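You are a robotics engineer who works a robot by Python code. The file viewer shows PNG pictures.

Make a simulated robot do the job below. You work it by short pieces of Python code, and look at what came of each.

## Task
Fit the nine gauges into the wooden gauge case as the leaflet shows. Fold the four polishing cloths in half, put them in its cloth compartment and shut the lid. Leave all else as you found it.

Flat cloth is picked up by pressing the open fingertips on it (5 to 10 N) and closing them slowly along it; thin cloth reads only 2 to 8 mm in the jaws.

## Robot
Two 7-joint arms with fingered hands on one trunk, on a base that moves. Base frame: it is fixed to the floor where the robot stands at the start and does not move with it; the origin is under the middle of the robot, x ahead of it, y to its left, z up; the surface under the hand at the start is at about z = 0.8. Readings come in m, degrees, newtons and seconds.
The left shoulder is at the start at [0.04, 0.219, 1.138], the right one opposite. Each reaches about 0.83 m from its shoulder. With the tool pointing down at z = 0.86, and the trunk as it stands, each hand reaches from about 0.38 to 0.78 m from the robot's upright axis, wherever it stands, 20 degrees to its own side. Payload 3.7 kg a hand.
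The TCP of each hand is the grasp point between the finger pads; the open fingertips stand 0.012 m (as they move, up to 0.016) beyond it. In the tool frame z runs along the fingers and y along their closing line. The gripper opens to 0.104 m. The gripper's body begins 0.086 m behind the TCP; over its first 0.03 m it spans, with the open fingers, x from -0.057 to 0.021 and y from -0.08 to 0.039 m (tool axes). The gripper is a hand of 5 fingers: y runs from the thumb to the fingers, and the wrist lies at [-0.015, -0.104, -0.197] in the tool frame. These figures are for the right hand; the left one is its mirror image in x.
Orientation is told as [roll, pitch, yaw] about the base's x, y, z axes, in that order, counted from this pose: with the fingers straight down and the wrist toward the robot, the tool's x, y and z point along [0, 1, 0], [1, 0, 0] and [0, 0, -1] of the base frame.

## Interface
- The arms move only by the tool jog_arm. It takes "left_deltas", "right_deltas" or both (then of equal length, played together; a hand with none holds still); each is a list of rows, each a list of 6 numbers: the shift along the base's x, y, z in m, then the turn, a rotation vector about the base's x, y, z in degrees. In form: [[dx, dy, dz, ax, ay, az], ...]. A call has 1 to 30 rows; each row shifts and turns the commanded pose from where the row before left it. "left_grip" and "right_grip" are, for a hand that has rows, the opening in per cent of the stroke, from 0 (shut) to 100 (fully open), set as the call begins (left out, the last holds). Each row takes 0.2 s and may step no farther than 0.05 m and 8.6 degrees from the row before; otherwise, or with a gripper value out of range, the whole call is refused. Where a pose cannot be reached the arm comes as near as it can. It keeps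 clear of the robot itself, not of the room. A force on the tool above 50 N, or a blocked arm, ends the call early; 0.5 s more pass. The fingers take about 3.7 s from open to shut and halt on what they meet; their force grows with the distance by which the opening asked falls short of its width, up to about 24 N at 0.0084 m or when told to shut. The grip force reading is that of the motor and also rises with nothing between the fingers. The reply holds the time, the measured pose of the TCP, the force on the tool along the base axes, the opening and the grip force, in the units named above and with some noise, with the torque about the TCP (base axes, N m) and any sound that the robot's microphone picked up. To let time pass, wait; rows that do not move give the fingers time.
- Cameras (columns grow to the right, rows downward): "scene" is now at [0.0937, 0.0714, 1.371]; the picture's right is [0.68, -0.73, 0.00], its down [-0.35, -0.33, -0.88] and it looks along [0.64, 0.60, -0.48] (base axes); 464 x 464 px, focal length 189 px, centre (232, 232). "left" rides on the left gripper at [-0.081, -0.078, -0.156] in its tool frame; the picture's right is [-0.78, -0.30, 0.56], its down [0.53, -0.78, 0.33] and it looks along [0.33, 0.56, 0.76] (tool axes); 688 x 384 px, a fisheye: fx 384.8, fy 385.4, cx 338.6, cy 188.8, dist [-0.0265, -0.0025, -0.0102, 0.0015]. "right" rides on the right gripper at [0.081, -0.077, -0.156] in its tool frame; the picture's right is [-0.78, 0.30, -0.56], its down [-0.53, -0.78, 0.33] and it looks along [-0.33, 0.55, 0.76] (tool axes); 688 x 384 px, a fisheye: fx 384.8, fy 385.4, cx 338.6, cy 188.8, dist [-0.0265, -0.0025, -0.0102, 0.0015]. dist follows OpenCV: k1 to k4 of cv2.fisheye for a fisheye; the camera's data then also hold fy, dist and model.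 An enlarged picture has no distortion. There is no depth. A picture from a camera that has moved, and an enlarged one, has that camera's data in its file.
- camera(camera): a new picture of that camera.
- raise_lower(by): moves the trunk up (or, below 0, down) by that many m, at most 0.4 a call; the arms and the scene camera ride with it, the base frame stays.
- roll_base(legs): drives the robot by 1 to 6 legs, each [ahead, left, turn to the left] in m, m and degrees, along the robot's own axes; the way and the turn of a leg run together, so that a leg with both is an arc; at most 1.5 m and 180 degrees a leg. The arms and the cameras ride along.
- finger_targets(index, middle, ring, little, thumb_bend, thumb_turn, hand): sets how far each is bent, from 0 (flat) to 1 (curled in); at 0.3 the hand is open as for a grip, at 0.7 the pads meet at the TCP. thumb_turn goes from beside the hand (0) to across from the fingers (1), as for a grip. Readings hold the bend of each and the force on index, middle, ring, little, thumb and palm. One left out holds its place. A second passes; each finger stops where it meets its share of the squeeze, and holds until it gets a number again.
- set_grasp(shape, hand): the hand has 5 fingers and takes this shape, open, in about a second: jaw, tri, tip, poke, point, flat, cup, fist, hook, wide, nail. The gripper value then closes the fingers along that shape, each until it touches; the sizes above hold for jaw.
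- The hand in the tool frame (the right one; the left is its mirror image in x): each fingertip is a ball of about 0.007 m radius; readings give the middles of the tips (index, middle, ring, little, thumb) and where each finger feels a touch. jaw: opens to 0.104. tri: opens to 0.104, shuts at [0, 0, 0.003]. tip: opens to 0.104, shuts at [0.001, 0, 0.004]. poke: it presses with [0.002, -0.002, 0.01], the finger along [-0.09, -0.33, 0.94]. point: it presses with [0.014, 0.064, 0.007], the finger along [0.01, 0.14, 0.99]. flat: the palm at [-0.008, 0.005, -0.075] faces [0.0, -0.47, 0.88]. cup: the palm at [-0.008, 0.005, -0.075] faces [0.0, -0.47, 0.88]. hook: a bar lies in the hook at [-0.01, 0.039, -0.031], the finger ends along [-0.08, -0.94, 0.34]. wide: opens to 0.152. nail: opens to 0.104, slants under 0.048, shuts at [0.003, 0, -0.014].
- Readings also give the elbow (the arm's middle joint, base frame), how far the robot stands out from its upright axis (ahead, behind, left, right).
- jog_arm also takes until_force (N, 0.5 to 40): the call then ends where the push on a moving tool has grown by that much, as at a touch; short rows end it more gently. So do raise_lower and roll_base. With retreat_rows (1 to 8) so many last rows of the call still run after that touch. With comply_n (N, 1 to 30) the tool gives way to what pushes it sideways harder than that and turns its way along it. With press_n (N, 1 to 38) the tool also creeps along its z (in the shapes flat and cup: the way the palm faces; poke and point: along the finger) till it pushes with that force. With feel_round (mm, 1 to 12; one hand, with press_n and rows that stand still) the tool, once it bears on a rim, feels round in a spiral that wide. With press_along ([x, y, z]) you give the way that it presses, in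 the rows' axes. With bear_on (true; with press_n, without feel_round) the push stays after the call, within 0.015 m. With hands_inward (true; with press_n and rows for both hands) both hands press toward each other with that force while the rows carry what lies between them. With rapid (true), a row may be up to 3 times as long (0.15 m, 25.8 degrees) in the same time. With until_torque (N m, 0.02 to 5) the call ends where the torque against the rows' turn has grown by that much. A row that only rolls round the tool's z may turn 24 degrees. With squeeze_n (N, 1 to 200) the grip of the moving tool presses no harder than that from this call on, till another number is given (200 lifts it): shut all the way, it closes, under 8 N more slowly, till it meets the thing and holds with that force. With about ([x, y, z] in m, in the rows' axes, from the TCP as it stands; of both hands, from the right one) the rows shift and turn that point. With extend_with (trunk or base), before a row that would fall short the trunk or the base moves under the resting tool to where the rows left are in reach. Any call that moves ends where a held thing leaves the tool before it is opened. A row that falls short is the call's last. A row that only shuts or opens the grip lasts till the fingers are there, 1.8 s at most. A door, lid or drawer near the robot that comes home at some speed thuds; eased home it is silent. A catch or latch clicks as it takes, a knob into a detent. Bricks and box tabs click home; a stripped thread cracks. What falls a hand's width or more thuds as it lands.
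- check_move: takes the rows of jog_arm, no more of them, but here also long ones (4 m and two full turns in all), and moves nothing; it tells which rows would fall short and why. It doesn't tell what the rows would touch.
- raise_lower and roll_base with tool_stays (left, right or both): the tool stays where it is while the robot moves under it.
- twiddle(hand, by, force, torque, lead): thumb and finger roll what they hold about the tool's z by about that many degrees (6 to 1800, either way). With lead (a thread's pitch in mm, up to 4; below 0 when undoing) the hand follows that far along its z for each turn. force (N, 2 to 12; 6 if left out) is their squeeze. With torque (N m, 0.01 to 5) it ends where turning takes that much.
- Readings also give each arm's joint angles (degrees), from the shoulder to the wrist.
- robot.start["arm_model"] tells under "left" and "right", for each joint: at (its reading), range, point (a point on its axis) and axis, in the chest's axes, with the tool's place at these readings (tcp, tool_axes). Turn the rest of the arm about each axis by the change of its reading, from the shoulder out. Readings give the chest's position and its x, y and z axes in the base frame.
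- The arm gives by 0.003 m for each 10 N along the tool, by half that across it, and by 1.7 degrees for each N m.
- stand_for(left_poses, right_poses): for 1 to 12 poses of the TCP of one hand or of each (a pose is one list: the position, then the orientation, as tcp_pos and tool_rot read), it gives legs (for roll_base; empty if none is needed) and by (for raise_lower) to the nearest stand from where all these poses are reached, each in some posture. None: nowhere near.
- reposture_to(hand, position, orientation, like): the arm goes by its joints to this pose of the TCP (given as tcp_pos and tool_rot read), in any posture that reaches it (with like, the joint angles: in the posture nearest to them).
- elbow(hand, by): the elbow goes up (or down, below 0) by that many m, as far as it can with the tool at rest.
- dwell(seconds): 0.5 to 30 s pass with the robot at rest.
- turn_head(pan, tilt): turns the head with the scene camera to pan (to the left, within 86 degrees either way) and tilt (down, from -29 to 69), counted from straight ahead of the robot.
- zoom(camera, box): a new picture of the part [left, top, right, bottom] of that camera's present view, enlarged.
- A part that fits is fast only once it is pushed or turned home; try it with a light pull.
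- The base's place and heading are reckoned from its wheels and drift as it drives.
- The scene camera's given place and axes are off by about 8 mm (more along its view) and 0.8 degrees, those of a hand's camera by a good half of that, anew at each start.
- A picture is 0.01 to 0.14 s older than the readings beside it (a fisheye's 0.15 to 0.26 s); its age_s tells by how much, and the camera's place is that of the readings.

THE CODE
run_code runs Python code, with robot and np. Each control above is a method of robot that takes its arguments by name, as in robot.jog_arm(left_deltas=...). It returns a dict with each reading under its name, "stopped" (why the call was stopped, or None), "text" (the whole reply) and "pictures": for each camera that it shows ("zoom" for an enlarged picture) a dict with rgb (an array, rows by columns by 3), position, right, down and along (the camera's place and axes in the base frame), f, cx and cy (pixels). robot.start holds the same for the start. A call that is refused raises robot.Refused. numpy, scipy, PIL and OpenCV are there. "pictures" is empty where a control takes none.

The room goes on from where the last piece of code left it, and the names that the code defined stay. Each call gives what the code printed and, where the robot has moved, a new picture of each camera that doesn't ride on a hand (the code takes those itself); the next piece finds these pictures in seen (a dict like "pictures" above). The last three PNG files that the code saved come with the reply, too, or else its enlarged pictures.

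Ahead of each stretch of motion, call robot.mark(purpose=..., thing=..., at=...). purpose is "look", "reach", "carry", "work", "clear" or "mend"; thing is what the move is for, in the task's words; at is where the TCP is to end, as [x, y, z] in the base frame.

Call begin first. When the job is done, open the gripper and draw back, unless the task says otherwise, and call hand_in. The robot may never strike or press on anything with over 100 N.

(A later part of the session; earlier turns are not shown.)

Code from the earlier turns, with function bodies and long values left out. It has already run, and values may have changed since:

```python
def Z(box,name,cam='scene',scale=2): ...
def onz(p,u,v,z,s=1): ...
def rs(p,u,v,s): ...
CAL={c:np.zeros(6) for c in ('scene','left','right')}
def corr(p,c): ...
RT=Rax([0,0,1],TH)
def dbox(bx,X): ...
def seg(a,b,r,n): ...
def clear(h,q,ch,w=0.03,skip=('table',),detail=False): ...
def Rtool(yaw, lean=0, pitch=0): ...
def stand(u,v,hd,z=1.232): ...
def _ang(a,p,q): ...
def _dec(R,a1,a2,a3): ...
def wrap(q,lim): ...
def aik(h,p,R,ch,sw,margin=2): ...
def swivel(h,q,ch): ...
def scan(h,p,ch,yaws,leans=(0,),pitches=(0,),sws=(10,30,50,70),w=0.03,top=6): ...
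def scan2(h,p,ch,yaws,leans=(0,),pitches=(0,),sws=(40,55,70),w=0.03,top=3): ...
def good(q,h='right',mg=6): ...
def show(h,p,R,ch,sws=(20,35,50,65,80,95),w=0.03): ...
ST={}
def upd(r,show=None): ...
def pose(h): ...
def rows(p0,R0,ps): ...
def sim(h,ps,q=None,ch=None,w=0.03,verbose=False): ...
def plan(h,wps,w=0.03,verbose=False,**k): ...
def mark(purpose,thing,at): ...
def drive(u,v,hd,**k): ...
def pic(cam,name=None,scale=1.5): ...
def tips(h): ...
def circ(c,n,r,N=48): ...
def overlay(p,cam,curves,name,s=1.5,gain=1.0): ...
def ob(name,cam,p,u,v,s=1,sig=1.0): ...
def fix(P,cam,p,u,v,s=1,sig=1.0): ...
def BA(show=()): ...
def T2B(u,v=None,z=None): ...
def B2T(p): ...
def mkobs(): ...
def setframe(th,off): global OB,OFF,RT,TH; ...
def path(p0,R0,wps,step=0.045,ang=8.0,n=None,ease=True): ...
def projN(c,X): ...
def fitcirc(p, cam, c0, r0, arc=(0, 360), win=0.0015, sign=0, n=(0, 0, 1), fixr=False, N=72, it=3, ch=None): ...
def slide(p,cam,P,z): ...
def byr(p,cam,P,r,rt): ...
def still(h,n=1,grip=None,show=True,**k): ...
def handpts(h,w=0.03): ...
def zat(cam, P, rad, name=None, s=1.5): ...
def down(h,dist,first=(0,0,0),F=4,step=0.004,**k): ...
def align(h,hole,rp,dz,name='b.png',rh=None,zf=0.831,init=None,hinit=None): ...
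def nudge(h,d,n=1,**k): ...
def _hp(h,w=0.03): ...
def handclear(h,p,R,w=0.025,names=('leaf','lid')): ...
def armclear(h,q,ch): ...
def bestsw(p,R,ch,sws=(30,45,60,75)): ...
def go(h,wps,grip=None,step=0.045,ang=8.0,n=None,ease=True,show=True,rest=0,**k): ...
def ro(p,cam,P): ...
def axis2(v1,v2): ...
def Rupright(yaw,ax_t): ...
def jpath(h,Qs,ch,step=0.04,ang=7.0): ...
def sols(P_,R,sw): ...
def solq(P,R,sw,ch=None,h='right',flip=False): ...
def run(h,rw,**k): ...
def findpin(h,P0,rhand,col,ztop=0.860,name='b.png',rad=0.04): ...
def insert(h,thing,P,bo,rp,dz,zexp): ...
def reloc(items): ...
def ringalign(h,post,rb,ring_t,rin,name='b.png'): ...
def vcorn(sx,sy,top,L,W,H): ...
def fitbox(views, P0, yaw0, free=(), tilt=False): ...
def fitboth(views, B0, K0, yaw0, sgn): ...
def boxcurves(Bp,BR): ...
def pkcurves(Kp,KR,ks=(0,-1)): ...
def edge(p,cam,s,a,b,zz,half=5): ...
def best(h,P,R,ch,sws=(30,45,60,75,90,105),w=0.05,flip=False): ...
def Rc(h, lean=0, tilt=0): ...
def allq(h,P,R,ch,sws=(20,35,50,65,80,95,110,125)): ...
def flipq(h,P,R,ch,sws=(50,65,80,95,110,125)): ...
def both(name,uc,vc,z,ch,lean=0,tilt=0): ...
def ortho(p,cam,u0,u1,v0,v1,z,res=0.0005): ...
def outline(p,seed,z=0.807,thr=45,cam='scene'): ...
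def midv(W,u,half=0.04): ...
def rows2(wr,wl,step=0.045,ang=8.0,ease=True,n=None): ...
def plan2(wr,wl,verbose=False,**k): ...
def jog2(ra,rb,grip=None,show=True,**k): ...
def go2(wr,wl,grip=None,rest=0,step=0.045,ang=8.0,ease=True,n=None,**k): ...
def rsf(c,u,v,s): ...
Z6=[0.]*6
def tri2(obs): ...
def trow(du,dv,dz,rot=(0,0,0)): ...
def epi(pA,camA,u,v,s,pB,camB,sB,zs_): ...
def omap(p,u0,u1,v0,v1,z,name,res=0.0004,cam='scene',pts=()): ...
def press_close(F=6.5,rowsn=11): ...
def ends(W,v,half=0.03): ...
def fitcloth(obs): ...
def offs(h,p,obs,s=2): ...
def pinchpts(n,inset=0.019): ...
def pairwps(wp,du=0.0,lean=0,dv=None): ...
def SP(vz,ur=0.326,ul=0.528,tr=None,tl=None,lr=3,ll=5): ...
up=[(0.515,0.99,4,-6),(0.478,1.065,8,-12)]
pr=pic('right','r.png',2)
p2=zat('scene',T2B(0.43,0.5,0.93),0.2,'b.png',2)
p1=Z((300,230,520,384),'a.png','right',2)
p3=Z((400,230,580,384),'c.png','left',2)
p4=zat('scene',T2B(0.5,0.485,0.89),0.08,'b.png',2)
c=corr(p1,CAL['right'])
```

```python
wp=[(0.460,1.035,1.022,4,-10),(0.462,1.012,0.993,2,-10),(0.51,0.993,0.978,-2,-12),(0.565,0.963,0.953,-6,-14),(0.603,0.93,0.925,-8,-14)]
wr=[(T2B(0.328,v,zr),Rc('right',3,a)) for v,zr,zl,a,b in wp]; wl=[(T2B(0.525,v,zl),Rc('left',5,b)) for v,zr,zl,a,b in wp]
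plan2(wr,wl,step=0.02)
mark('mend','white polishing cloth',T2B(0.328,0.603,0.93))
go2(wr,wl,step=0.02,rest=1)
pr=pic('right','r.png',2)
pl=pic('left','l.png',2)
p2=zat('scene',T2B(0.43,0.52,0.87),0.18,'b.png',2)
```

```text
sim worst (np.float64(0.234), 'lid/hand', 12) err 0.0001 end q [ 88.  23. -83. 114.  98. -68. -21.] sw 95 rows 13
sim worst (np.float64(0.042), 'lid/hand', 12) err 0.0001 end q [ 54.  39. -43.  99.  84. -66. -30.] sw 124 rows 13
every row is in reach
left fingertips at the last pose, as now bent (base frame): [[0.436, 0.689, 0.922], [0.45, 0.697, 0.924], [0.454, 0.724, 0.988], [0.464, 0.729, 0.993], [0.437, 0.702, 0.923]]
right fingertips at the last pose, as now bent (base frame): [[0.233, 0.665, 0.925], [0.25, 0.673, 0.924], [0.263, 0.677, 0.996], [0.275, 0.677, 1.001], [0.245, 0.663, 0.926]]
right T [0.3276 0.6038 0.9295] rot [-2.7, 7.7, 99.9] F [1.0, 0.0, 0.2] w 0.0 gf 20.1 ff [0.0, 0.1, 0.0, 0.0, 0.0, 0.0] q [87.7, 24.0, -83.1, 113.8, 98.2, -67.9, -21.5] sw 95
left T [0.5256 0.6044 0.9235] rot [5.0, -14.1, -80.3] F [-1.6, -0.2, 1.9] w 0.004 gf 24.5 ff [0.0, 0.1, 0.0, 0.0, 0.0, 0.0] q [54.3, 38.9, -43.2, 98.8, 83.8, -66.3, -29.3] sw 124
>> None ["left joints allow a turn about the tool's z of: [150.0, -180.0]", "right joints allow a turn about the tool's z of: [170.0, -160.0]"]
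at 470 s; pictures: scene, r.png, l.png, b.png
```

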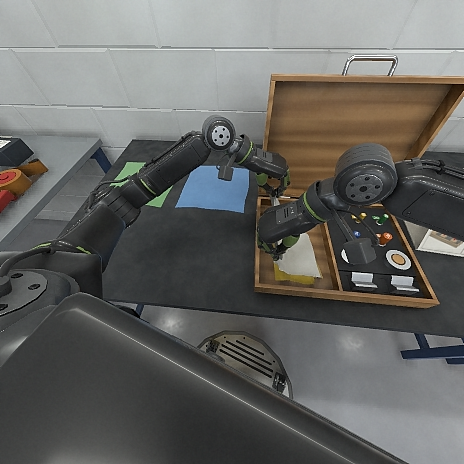

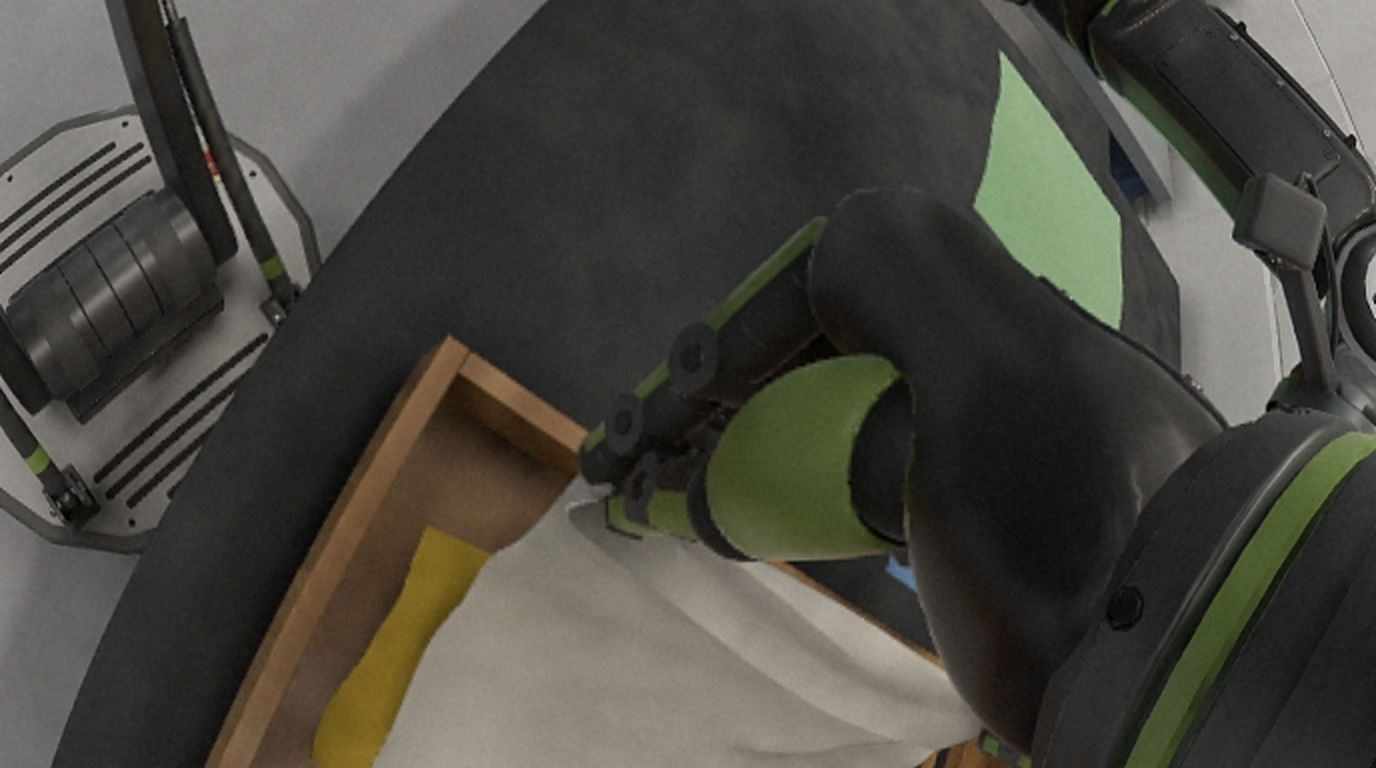

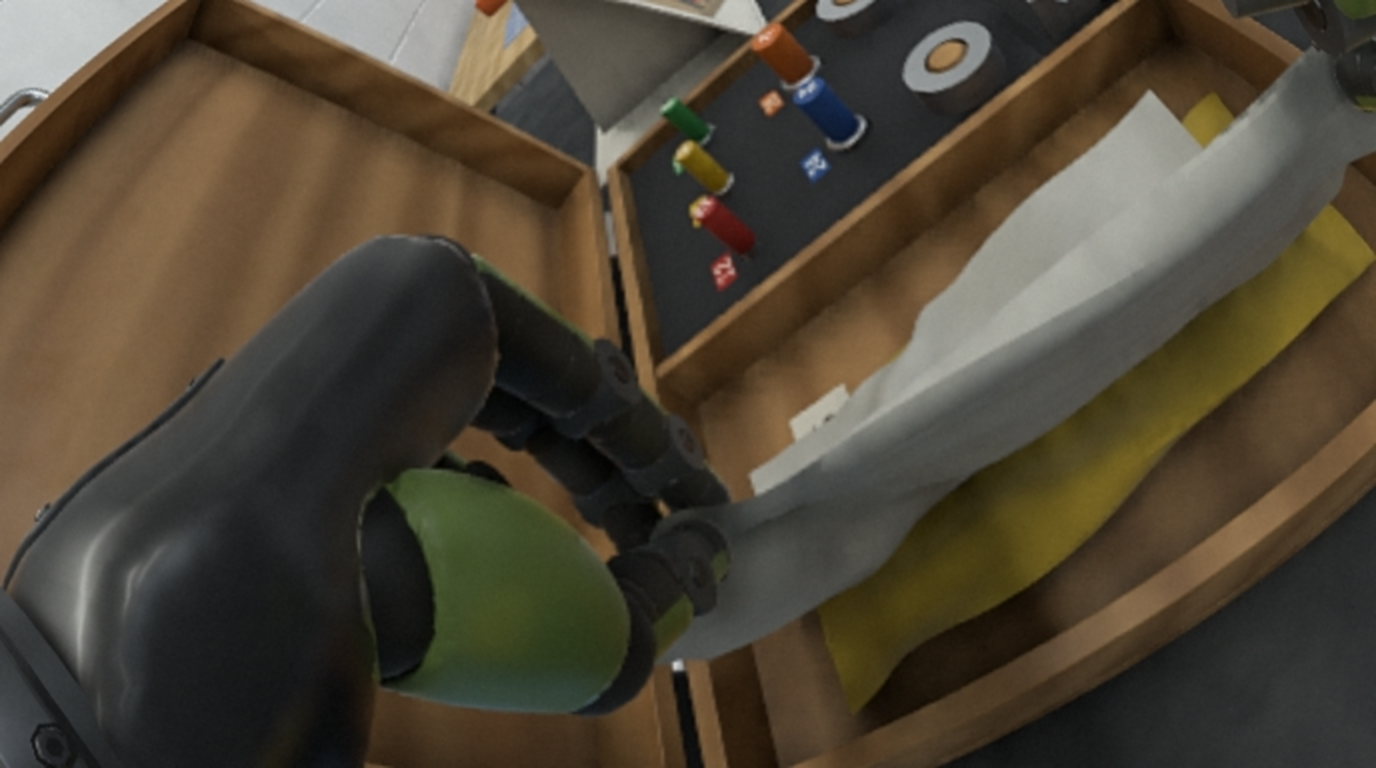

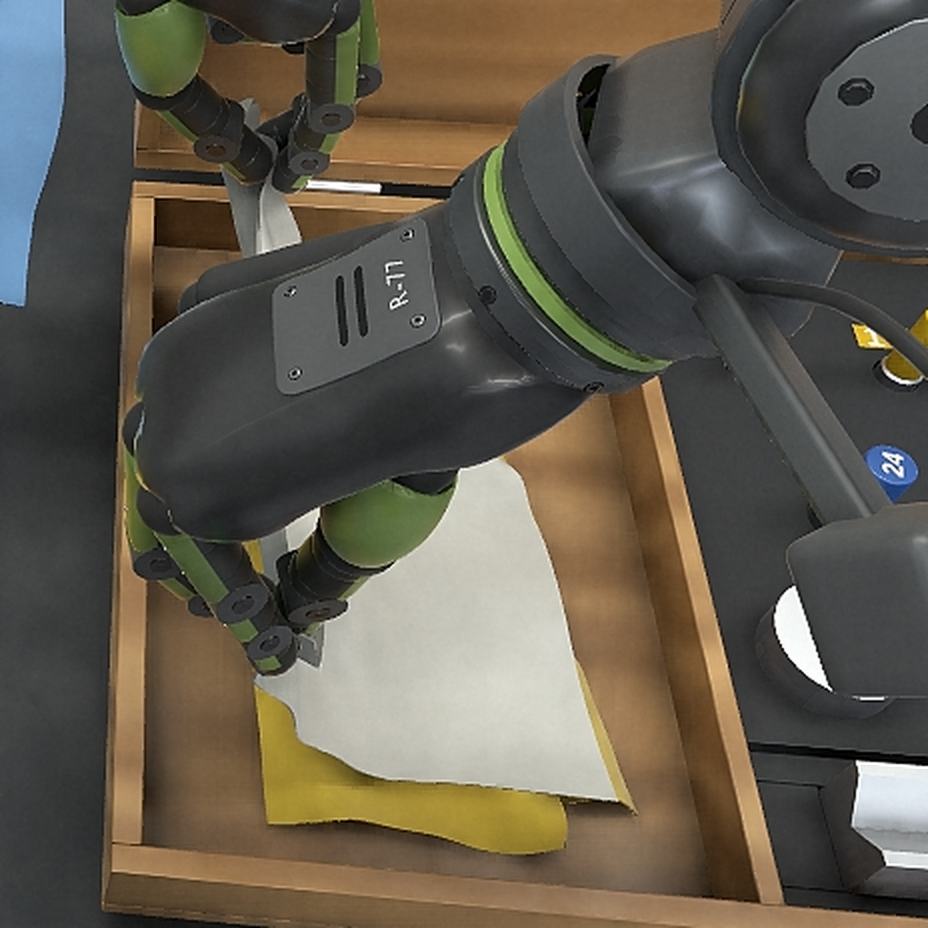

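```python
c=corr(pl,CAL['left'])
for n,a,z in [('far',(751,473),0.82),('mid',(915,320),0.82),('near',(1148,90),0.82),('label',(789,422),0.813)]:
    print('L',n,B2T(onz(c,*a,z,2)).round(4))
print('scene near',B2T(onz(corr(p2,CAL['scene']),618,800,0.82,2)).round(4))
```

```text
L far [0.5611 0.5105 0.82  ]
L mid [0.4707 0.4933 0.82  ]
L near [0.3292 0.4692 0.82  ]
L label [0.5407 0.4923 0.813 ]
scene near [0.3274 0.4666 0.82  ]
at 470 s; pictures: none, as the robot has not moved
```

```python
wr=[(T2B(0.333,0.592,0.91),Rc('right',3,-8)),(T2B(0.338,0.55,0.9),Rc('right',3,-8)),(T2B(0.342,0.503,0.866),Rc('right',3,-10))]
wl=[(T2B(0.53,0.612,0.905),Rc('left',6,-13)),(T2B(0.533,0.582,0.896),Rc('left',6,-12)),(T2B(0.535,0.542,0.862),Rc('left',7,-10))]
plan2(wr,wl,step=0.018)
mark('mend','white polishing cloth',T2B(0.342,0.503,0.866))
go2(wr,wl,step=0.018,rest=1)
pr=pic('right','r.png',2)
pl=pic('left','l.png',2)
p2=zat('scene',T2B(0.43,0.52,0.85),0.17,'b.png',2)
```

```text
sim worst (np.float64(0.209), 'lid/hand', 8) err 0.0001 end q [ 81.  37. -86. 111.  97. -68. -39.] sw 95 rows 9
sim worst (np.float64(0.023), 'lid/hand', 8) err 0.0001 end q [ 55.  28. -51.  89.  73. -62. -30.] sw 125 rows 9
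every row is in reach
left fingertips at the last pose, as now bent (base frame): [[0.455, 0.629, 0.86], [0.47, 0.639, 0.862], [0.472, 0.659, 0.928], [0.482, 0.664, 0.934], [0.457, 0.642, 0.862]]
right fingertips at the last pose, as now bent (base frame): [[0.264, 0.568, 0.861], [0.281, 0.576, 0.86], [0.294, 0.582, 0.933], [0.305, 0.583, 0.938], [0.276, 0.565, 0.863]]
right T [0.3424 0.5035 0.8658] rot [-3.4, 10.2, 99.5] F [1.1, 0.2, 0.3] w 0.0 gf 20.2 ff [0.1, 0.0, 0.1, 0.0, 0.0, 0.0] q [80.3, 37.6, -85.4, 112.1, 95.7, -68.1, -38.4] sw 95
left T [0.5351 0.5414 0.8625] rot [7.3, -10.1, -80.6] F [-1.3, 0.0, 2.0] w 0.004 gf 24.3 ff [0.0, 0.0, 0.1, 0.1, 0.0, 0.1] q [54.6, 28.1, -50.4, 89.5, 72.5, -62.4, -29.7] sw 125
>> None ["left joints allow a turn about the tool's z of: [140.0, -120.0]", "right joints allow a turn about the tool's z of: [170.0, -160.0]"]
at 481 s; pictures: scene, r.png, l.png, b.png
```

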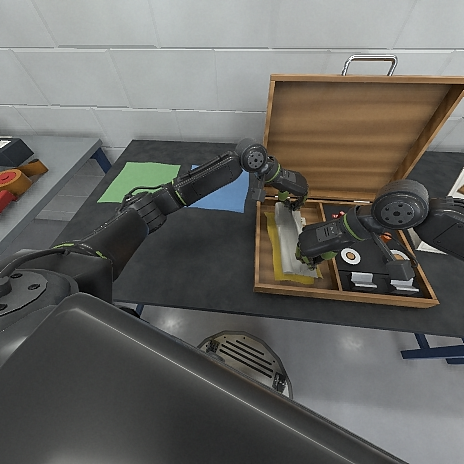

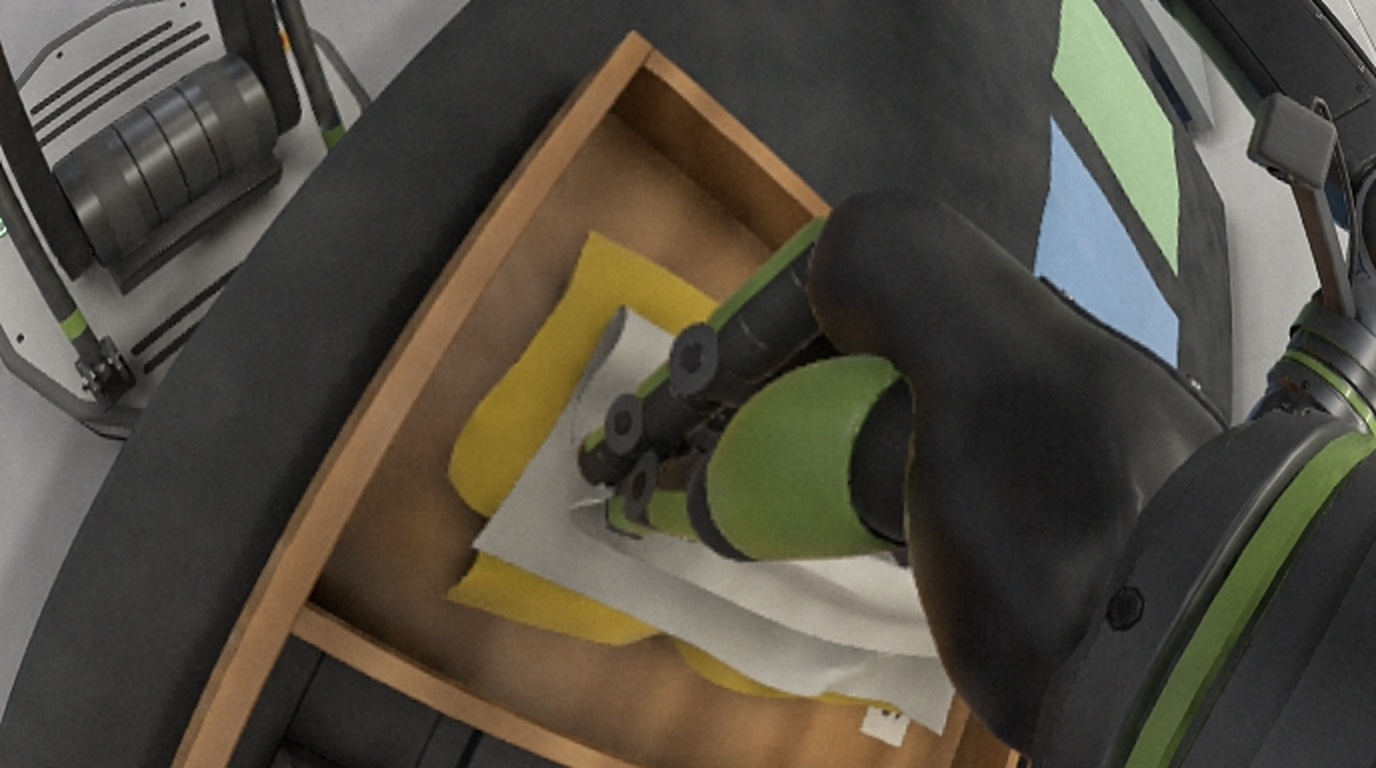

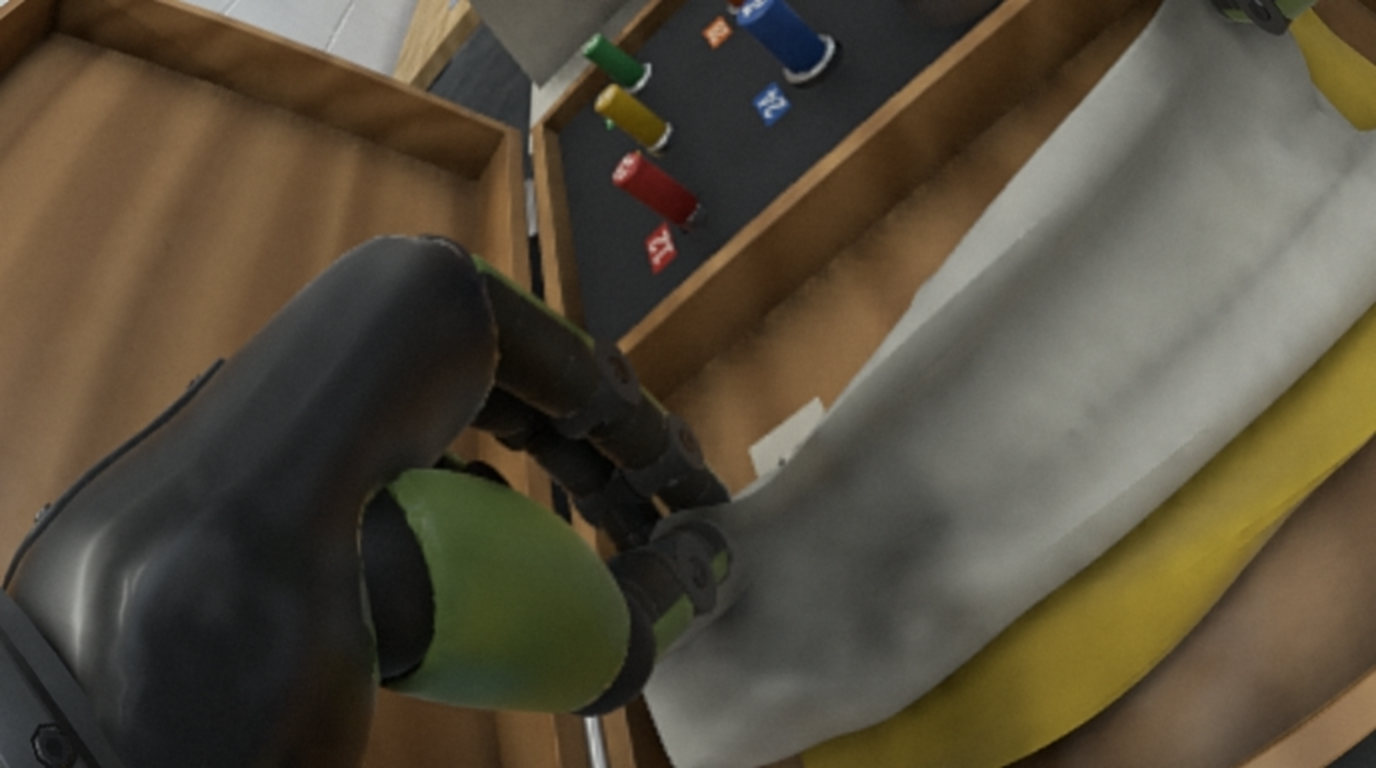

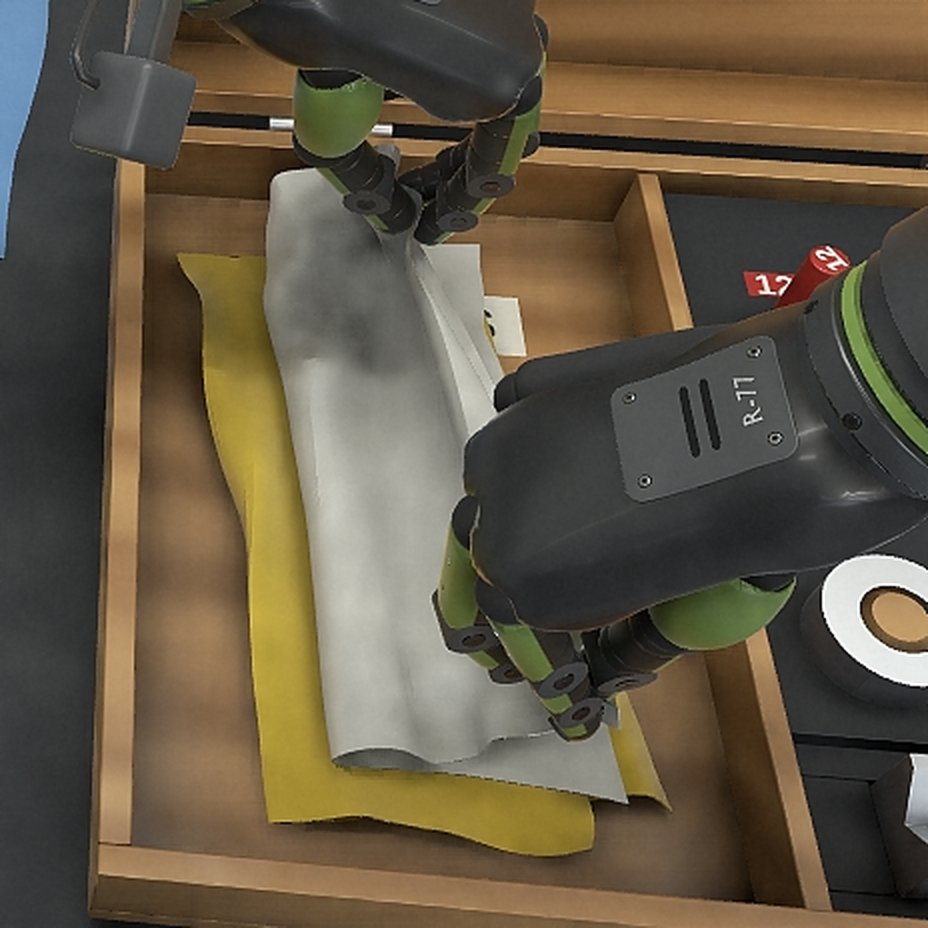

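```python
wr=[(T2B(0.34,0.515,0.848),Rc('right',2,-4)),(T2B(0.339,0.52,0.829),Rc('right',1,0))]
wl=[(T2B(0.534,0.551,0.845),Rc('left',5,-4)),(T2B(0.533,0.554,0.824),Rc('left',3,0))]
plan2(wr,wl,step=0.012)
mark('mend','white polishing cloth',T2B(0.339,0.505,0.825))
go2(wr,wl,step=0.012)
for i in range(2):
    r=jog2([Z6]*3,[Z6]*3,press_n=5,show=False)
    if min(ST['left_wrist_force'][2]-1.7,ST['right_wrist_force'][2])>1.5: break
upd(r,'rl')
rw=[Z6]+[trow(0,-0.003,0)]*5+[Z6]*2
r=jog2(rw,rw,grip=30,press_n=5)
print(np.array(ST['right_fingertips'])[[0,1,4]].tolist(),np.array(ST['left_fingertips'])[[0,1,4]].tolist())
pr=pic('right','r.png',2)
pl=pic('left','l.png',2)
p2=zat('scene',T2B(0.43,0.52,0.85),0.17,'b.png',2)
```

```text
sim worst (np.float64(0.177), 'table/arm', 4) err 0.0001 end q [ 72.  39. -84. 108. 100. -61. -47.] sw 98 rows 5
sim worst (np.float64(0.015), 'lid/hand', 4) err 0.0001 end q [ 57.  25. -55.  83.  72. -69. -30.] sw 123 rows 5
every row is in reach
left fingertips at the last pose, as now bent (base frame): [[0.451, 0.642, 0.82], [0.465, 0.651, 0.823], [0.474, 0.66, 0.89], [0.486, 0.664, 0.896], [0.452, 0.655, 0.824]]
right fingertips at the last pose, as now bent (base frame): [[0.257, 0.585, 0.825], [0.274, 0.592, 0.824], [0.292, 0.586, 0.895], [0.304, 0.586, 0.9], [0.27, 0.582, 0.825]]
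right T [0.3382 0.5197 0.8295] rot [-1.0, 0.1, 99.3] F [1.3, 0.6, 0.6] w 0.0 gf 19.9 ff [0.0, 0.0, 0.1, 0.0, 0.0, 0.0] q [71.5, 39.2, -83.8, 108.5, 99.9, -61.2, -46.9] sw 98
left T [0.5329 0.5531 0.8254] rot [3.0, -0.1, -80.3] F [-0.7, -1.6, 4.1] w 0.0 gf 24.0 ff [0.0, 0.1, 0.0, 0.0, 0.0, 0.0] q [57.0, 25.1, -54.6, 82.7, 71.8, -69.0, -29.1] sw 123
>> None ["left joints allow a turn about the tool's z of: [80.0, -120.0]", "right joints allow a turn about the tool's z of: [180.0, -150.0]"]
>> None ["left joints allow a turn about the tool's z of: [80.0, -120.0]", "right joints allow a turn about the tool's z of: [120.0, -150.0]"]
>> None ["left joints allow a turn about the tool's z of: [80.0, -120.0]", "right joints allow a turn about the tool's z of: [120.0, -150.0]"]
right T [0.3389 0.5194 0.8255] rot [-1.0, 0.1, 99.4] F [0.2, -0.1, 4.4] w 0.0 gf 19.8 ff [0.1, 0.0, 0.0, 0.1, 0.0, 0.1] q [71.1, 39.1, -83.9, 108.1, 99.6, -61.0, -47.4] sw 98
left T [0.5332 0.5543 0.8208] rot [3.1, -0.1, -80.4] F [-0.4, -0.2, 3.6] w 0.0 gf 23.7 ff [0.1, 0.0, 0.1, 0.1, 0.0, 0.0] q [56.6, 25.2, -54.6, 82.4, 71.7, -68.6, -29.6] sw 123
>> None ["left joints allow a turn about the tool's z of: [80.0, -120.0]", "right joints allow a turn about the tool's z of: [120.0, -150.0]"]
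right T [0.3391 0.5049 0.8228] rot [-1.1, -0.3, 99.3] F [-0.8, 1.5, 7.3] w 0.0195 gf 0.4 ff [0.0, 0.1, 0.0, 0.0, 0.1, 0.1] q [70.2, 41.0, -83.2, 107.3, 101.0, -61.5, -50.5] sw 98
left T [0.5336 0.5391 0.8174] rot [3.1, -0.1, -80.3] F [-0.3, 0.7, 4.9] w 0.0205 gf 0.7 ff [0.0, 0.0, 0.1, 0.0, 0.1, 0.1] q [57.1, 22.7, -55.3, 79.9, 70.7, -68.0, -29.5] sw 124
>> None ["left joints allow a turn about the tool's z of: [70.0, -130.0]", "right joints allow a turn about the tool's z of: [180.0, -150.0]"]
[[0.0093, 0.0207, 0.0037], [-0.0093, 0.0171, 0.0038], [-0.0002, -0.0142, 0.0018]] [[-0.0079, 0.0126, 0.0029], [0.0093, 0.0166, 0.0034], [0.0003, -0.0167, 0.0021]]
at 492 s; pictures: scene, r.png, l.png, b.png
```

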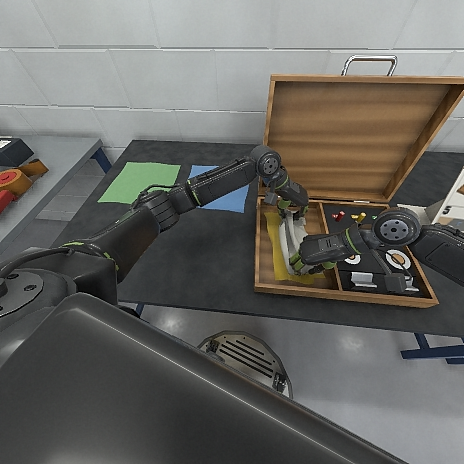

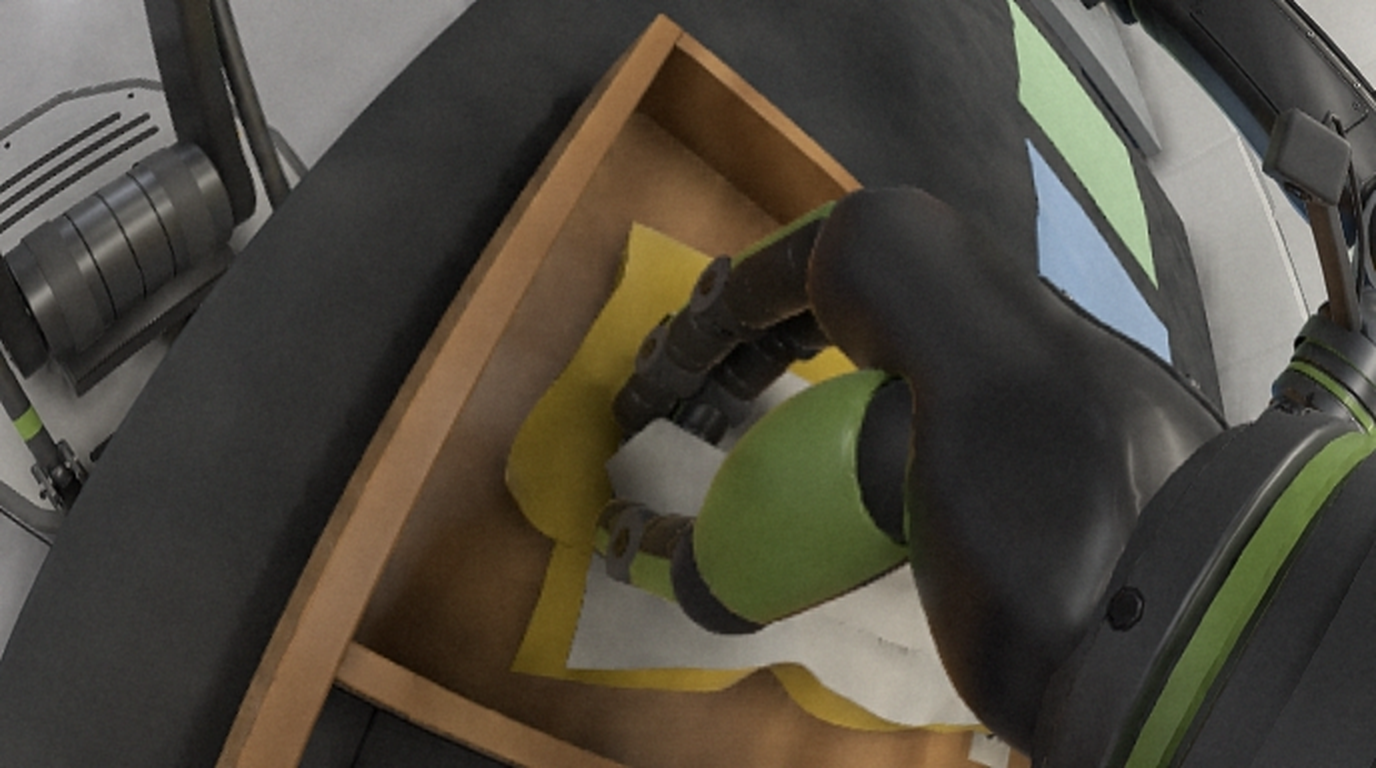

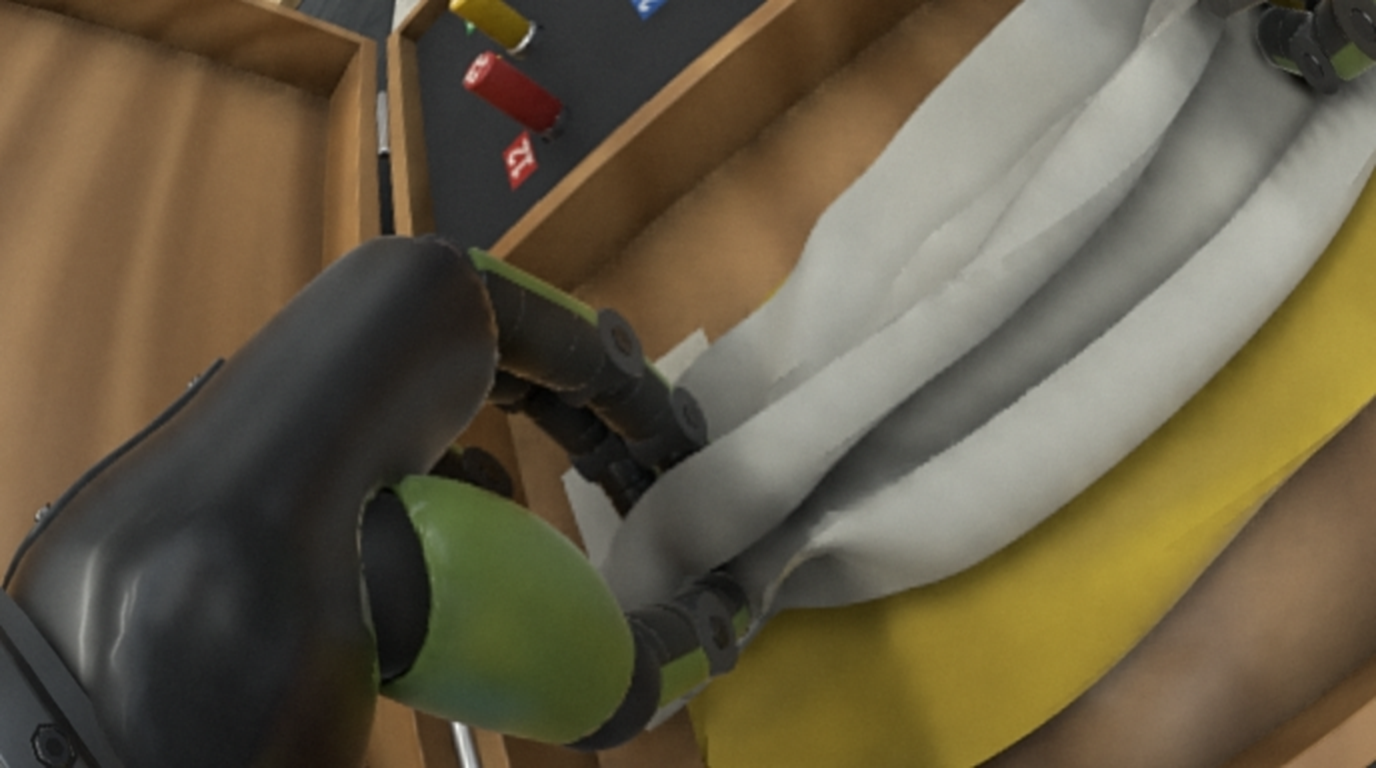

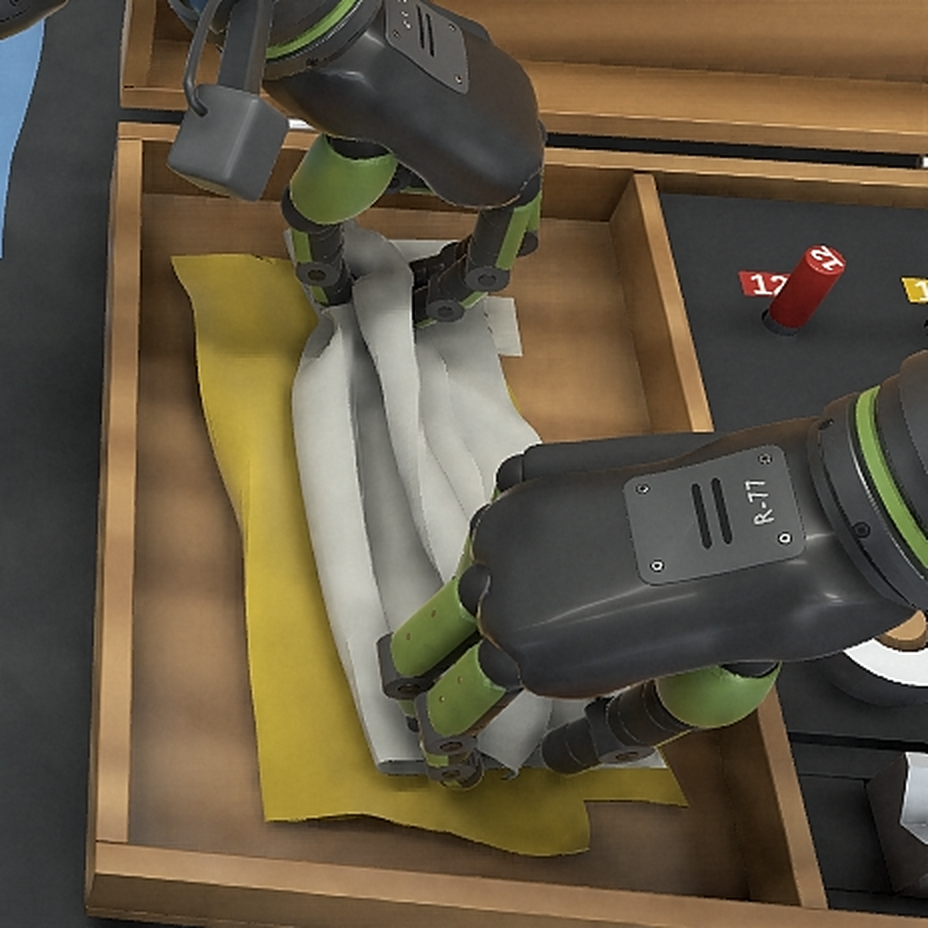

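```python
mark('mend','white polishing cloth',T2B(0.339,0.509,0.828))
r=jog2([trow(0,0.002,0.004),trow(0.001,0.002,0.002)],[trow(0,0,0.004),trow(0,0,0.002)])
print(np.array(ST['right_fingertips'])[[0,1,4]].tolist(),np.array(ST['left_fingertips'])[[0,1,4]].tolist())
pr=pic('right','r.png',2)
pl=pic('left','l.png',2)
p2=zat('scene',T2B(0.43,0.52,0.85),0.17,'b.png',2)
```

```text
right T [0.3395 0.508  0.8252] rot [-0.9, 0.1, 99.4] F [-0.3, -0.3, 0.2] w 0.0228 gf 0.0 ff [0.0, 0.0, 0.1, 0.1, 0.0, 0.1] q [70.7, 40.4, -83.2, 107.6, 100.6, -61.9, -49.3] sw 98
left T [0.5331 0.5389 0.8214] rot [3.0, -0.1, -80.3] F [0.0, -0.2, 1.5] w 0.0205 gf 0.5 ff [0.1, 0.1, 0.0, 0.1, 0.0, 0.0] q [57.4, 22.8, -55.1, 80.5, 70.8, -68.5, -29.0] sw 124
>> None ["left joints allow a turn about the tool's z of: [70.0, -130.0]", "right joints allow a turn about the tool's z of: [180.0, -150.0]"]
[[0.0094, 0.0192, 0.004], [-0.0084, 0.0195, 0.0036], [0.0002, -0.0184, 0.0026]] [[-0.0076, 0.0144, 0.0042], [0.0093, 0.0166, 0.0034], [-0.0005, -0.0174, 0.0024]]
at 493 s; pictures: scene, r.png, l.png, b.png
```

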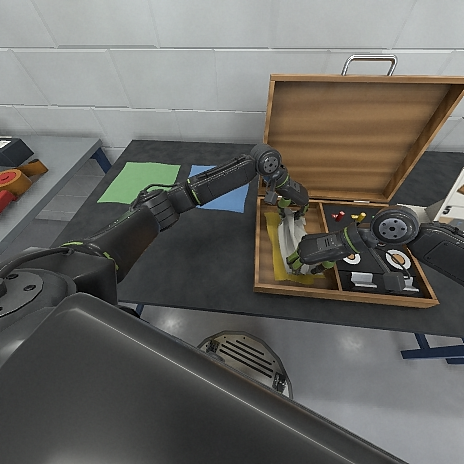

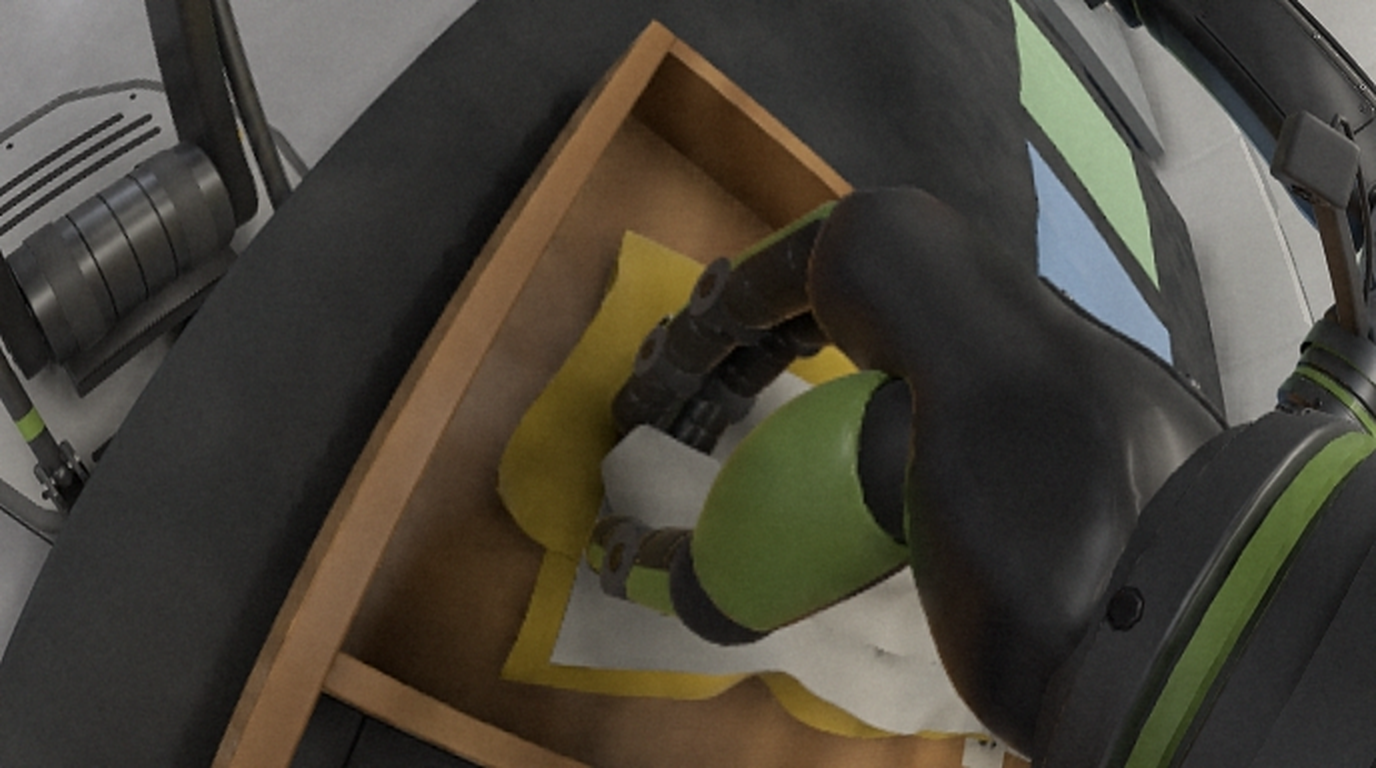

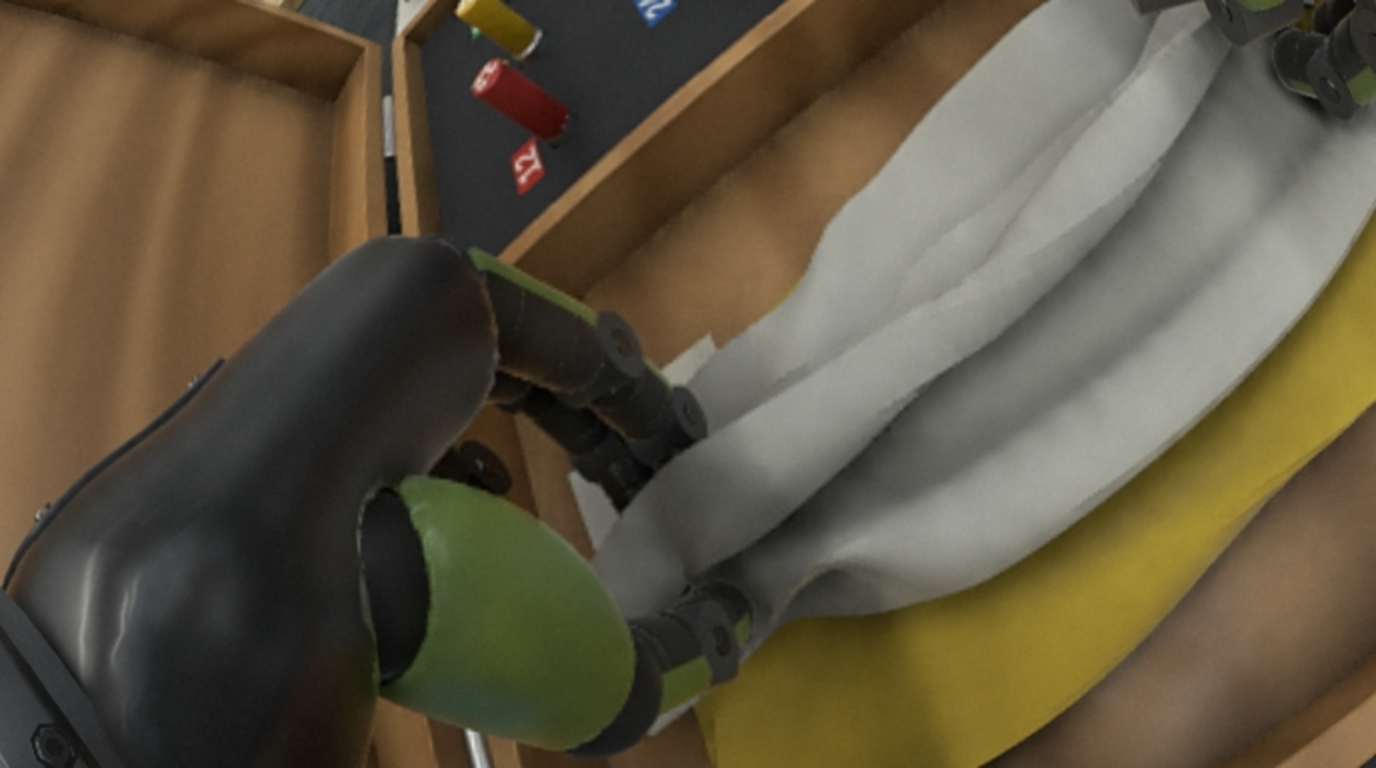

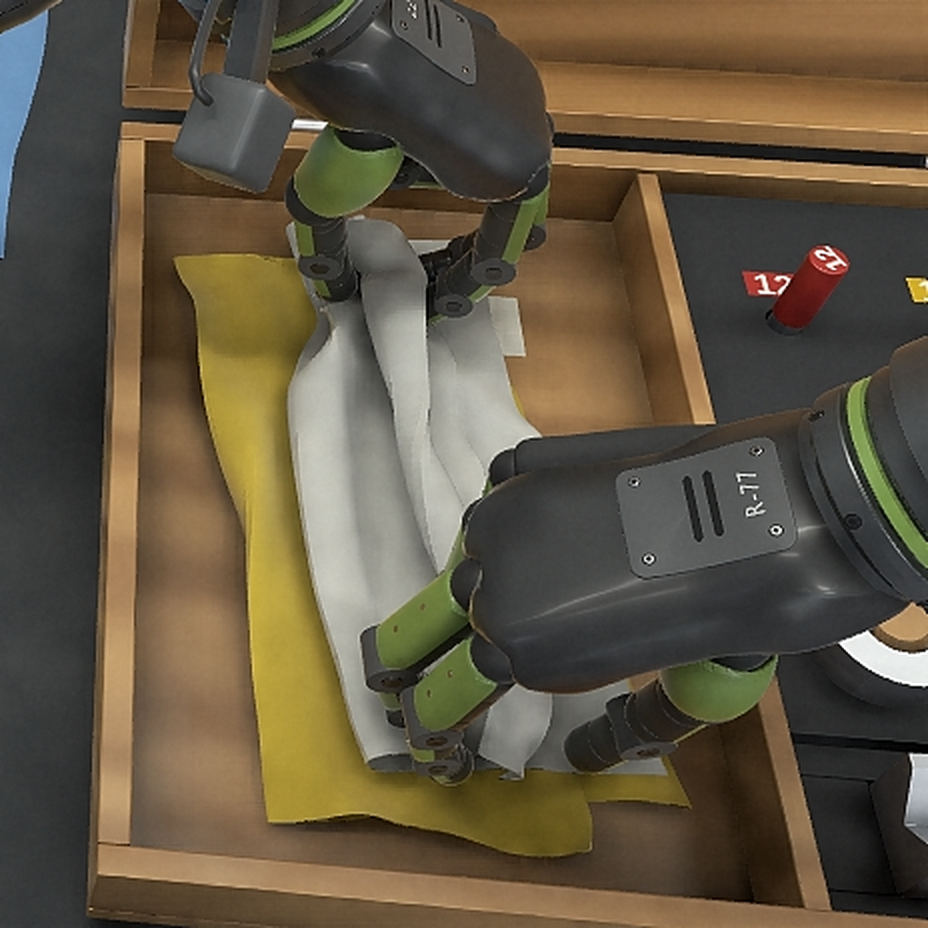

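```python
mark('mend','white polishing cloth',T2B(0.34,0.54,0.90))
r=jog2([trow(0.002,0.001,0.001)]+[Z6]*6,[trow(0,-0.002,0.001)]+[Z6]*6,grip=0)
print(np.array(ST['right_fingertips'])[[0,1,4]].tolist(),np.array(ST['left_fingertips'])[[0,1,4]].tolist())
wr=[(T2B(0.341,0.513,0.85),Rc('right',2,0)),(T2B(0.34,0.535,0.885),Rc('right',2,-3))]
wl=[(T2B(0.532,0.541,0.847),Rc('left',4,0)),(T2B(0.531,0.563,0.881),Rc('left',5,-3))]
go2(wr,wl,step=0.015,rest=1)
pr=pic('right','r.png',2)
pl=pic('left','l.png',2)
p2=zat('scene',T2B(0.43,0.52,0.85),0.17,'b.png',2)
```

```text
right T [0.3415 0.5091 0.8272] rot [-1.0, 0.1, 99.4] F [-0.4, -0.4, 2.0] w 0.0 gf 20.0 ff [0.0, 0.0, 0.0, 0.0, 0.1, 0.1] q [70.9, 40.1, -83.1, 107.3, 100.7, -62.0, -49.2] sw 98
left T [0.533  0.5372 0.8228] rot [3.1, -0.1, -80.3] F [0.2, -0.3, 3.0] w 0.0056 gf 24.2 ff [0.1, 0.1, 0.1, 0.0, 0.0, 0.1] q [57.6, 22.5, -55.2, 80.2, 70.7, -68.6, -28.9] sw 124
>> None ["left joints allow a turn about the tool's z of: [70.0, -120.0]", "right joints allow a turn about the tool's z of: [180.0, -150.0]"]
[[0.0091, 0.0001, 0.0042], [-0.0083, 0.0032, 0.005], [0.0, -0.0101, 0.0045]] [[-0.0084, 0.0091, 0.0033], [0.0103, 0.0094, 0.0026], [-0.0016, -0.004, 0.001]]
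right T [0.3406 0.5353 0.8846] rot [-1.9, 2.9, 99.3] F [-0.3, -0.1, 0.3] w 0.0 gf 20.4 ff [0.0, 0.0, 0.0, 0.1, 0.0, 0.0] q [77.9, 36.2, -80.9, 111.5, 100.2, -66.4, -38.0] sw 99
left T [0.5311 0.5632 0.8806] rot [4.5, -2.9, -80.3] F [0.1, 0.2, 1.6] w 0.0046 gf 24.4 ff [0.1, 0.0, 0.1, 0.0, 0.0, 0.0] q [59.2, 28.3, -51.0, 89.3, 73.9, -72.1, -26.1] sw 124
>> None ["left joints allow a turn about the tool's z of: [130.0, -190.0]", "right joints allow a turn about the tool's z of: [170.0, -160.0]"]
at 497 s; pictures: scene, r.png, l.png, b.png
```

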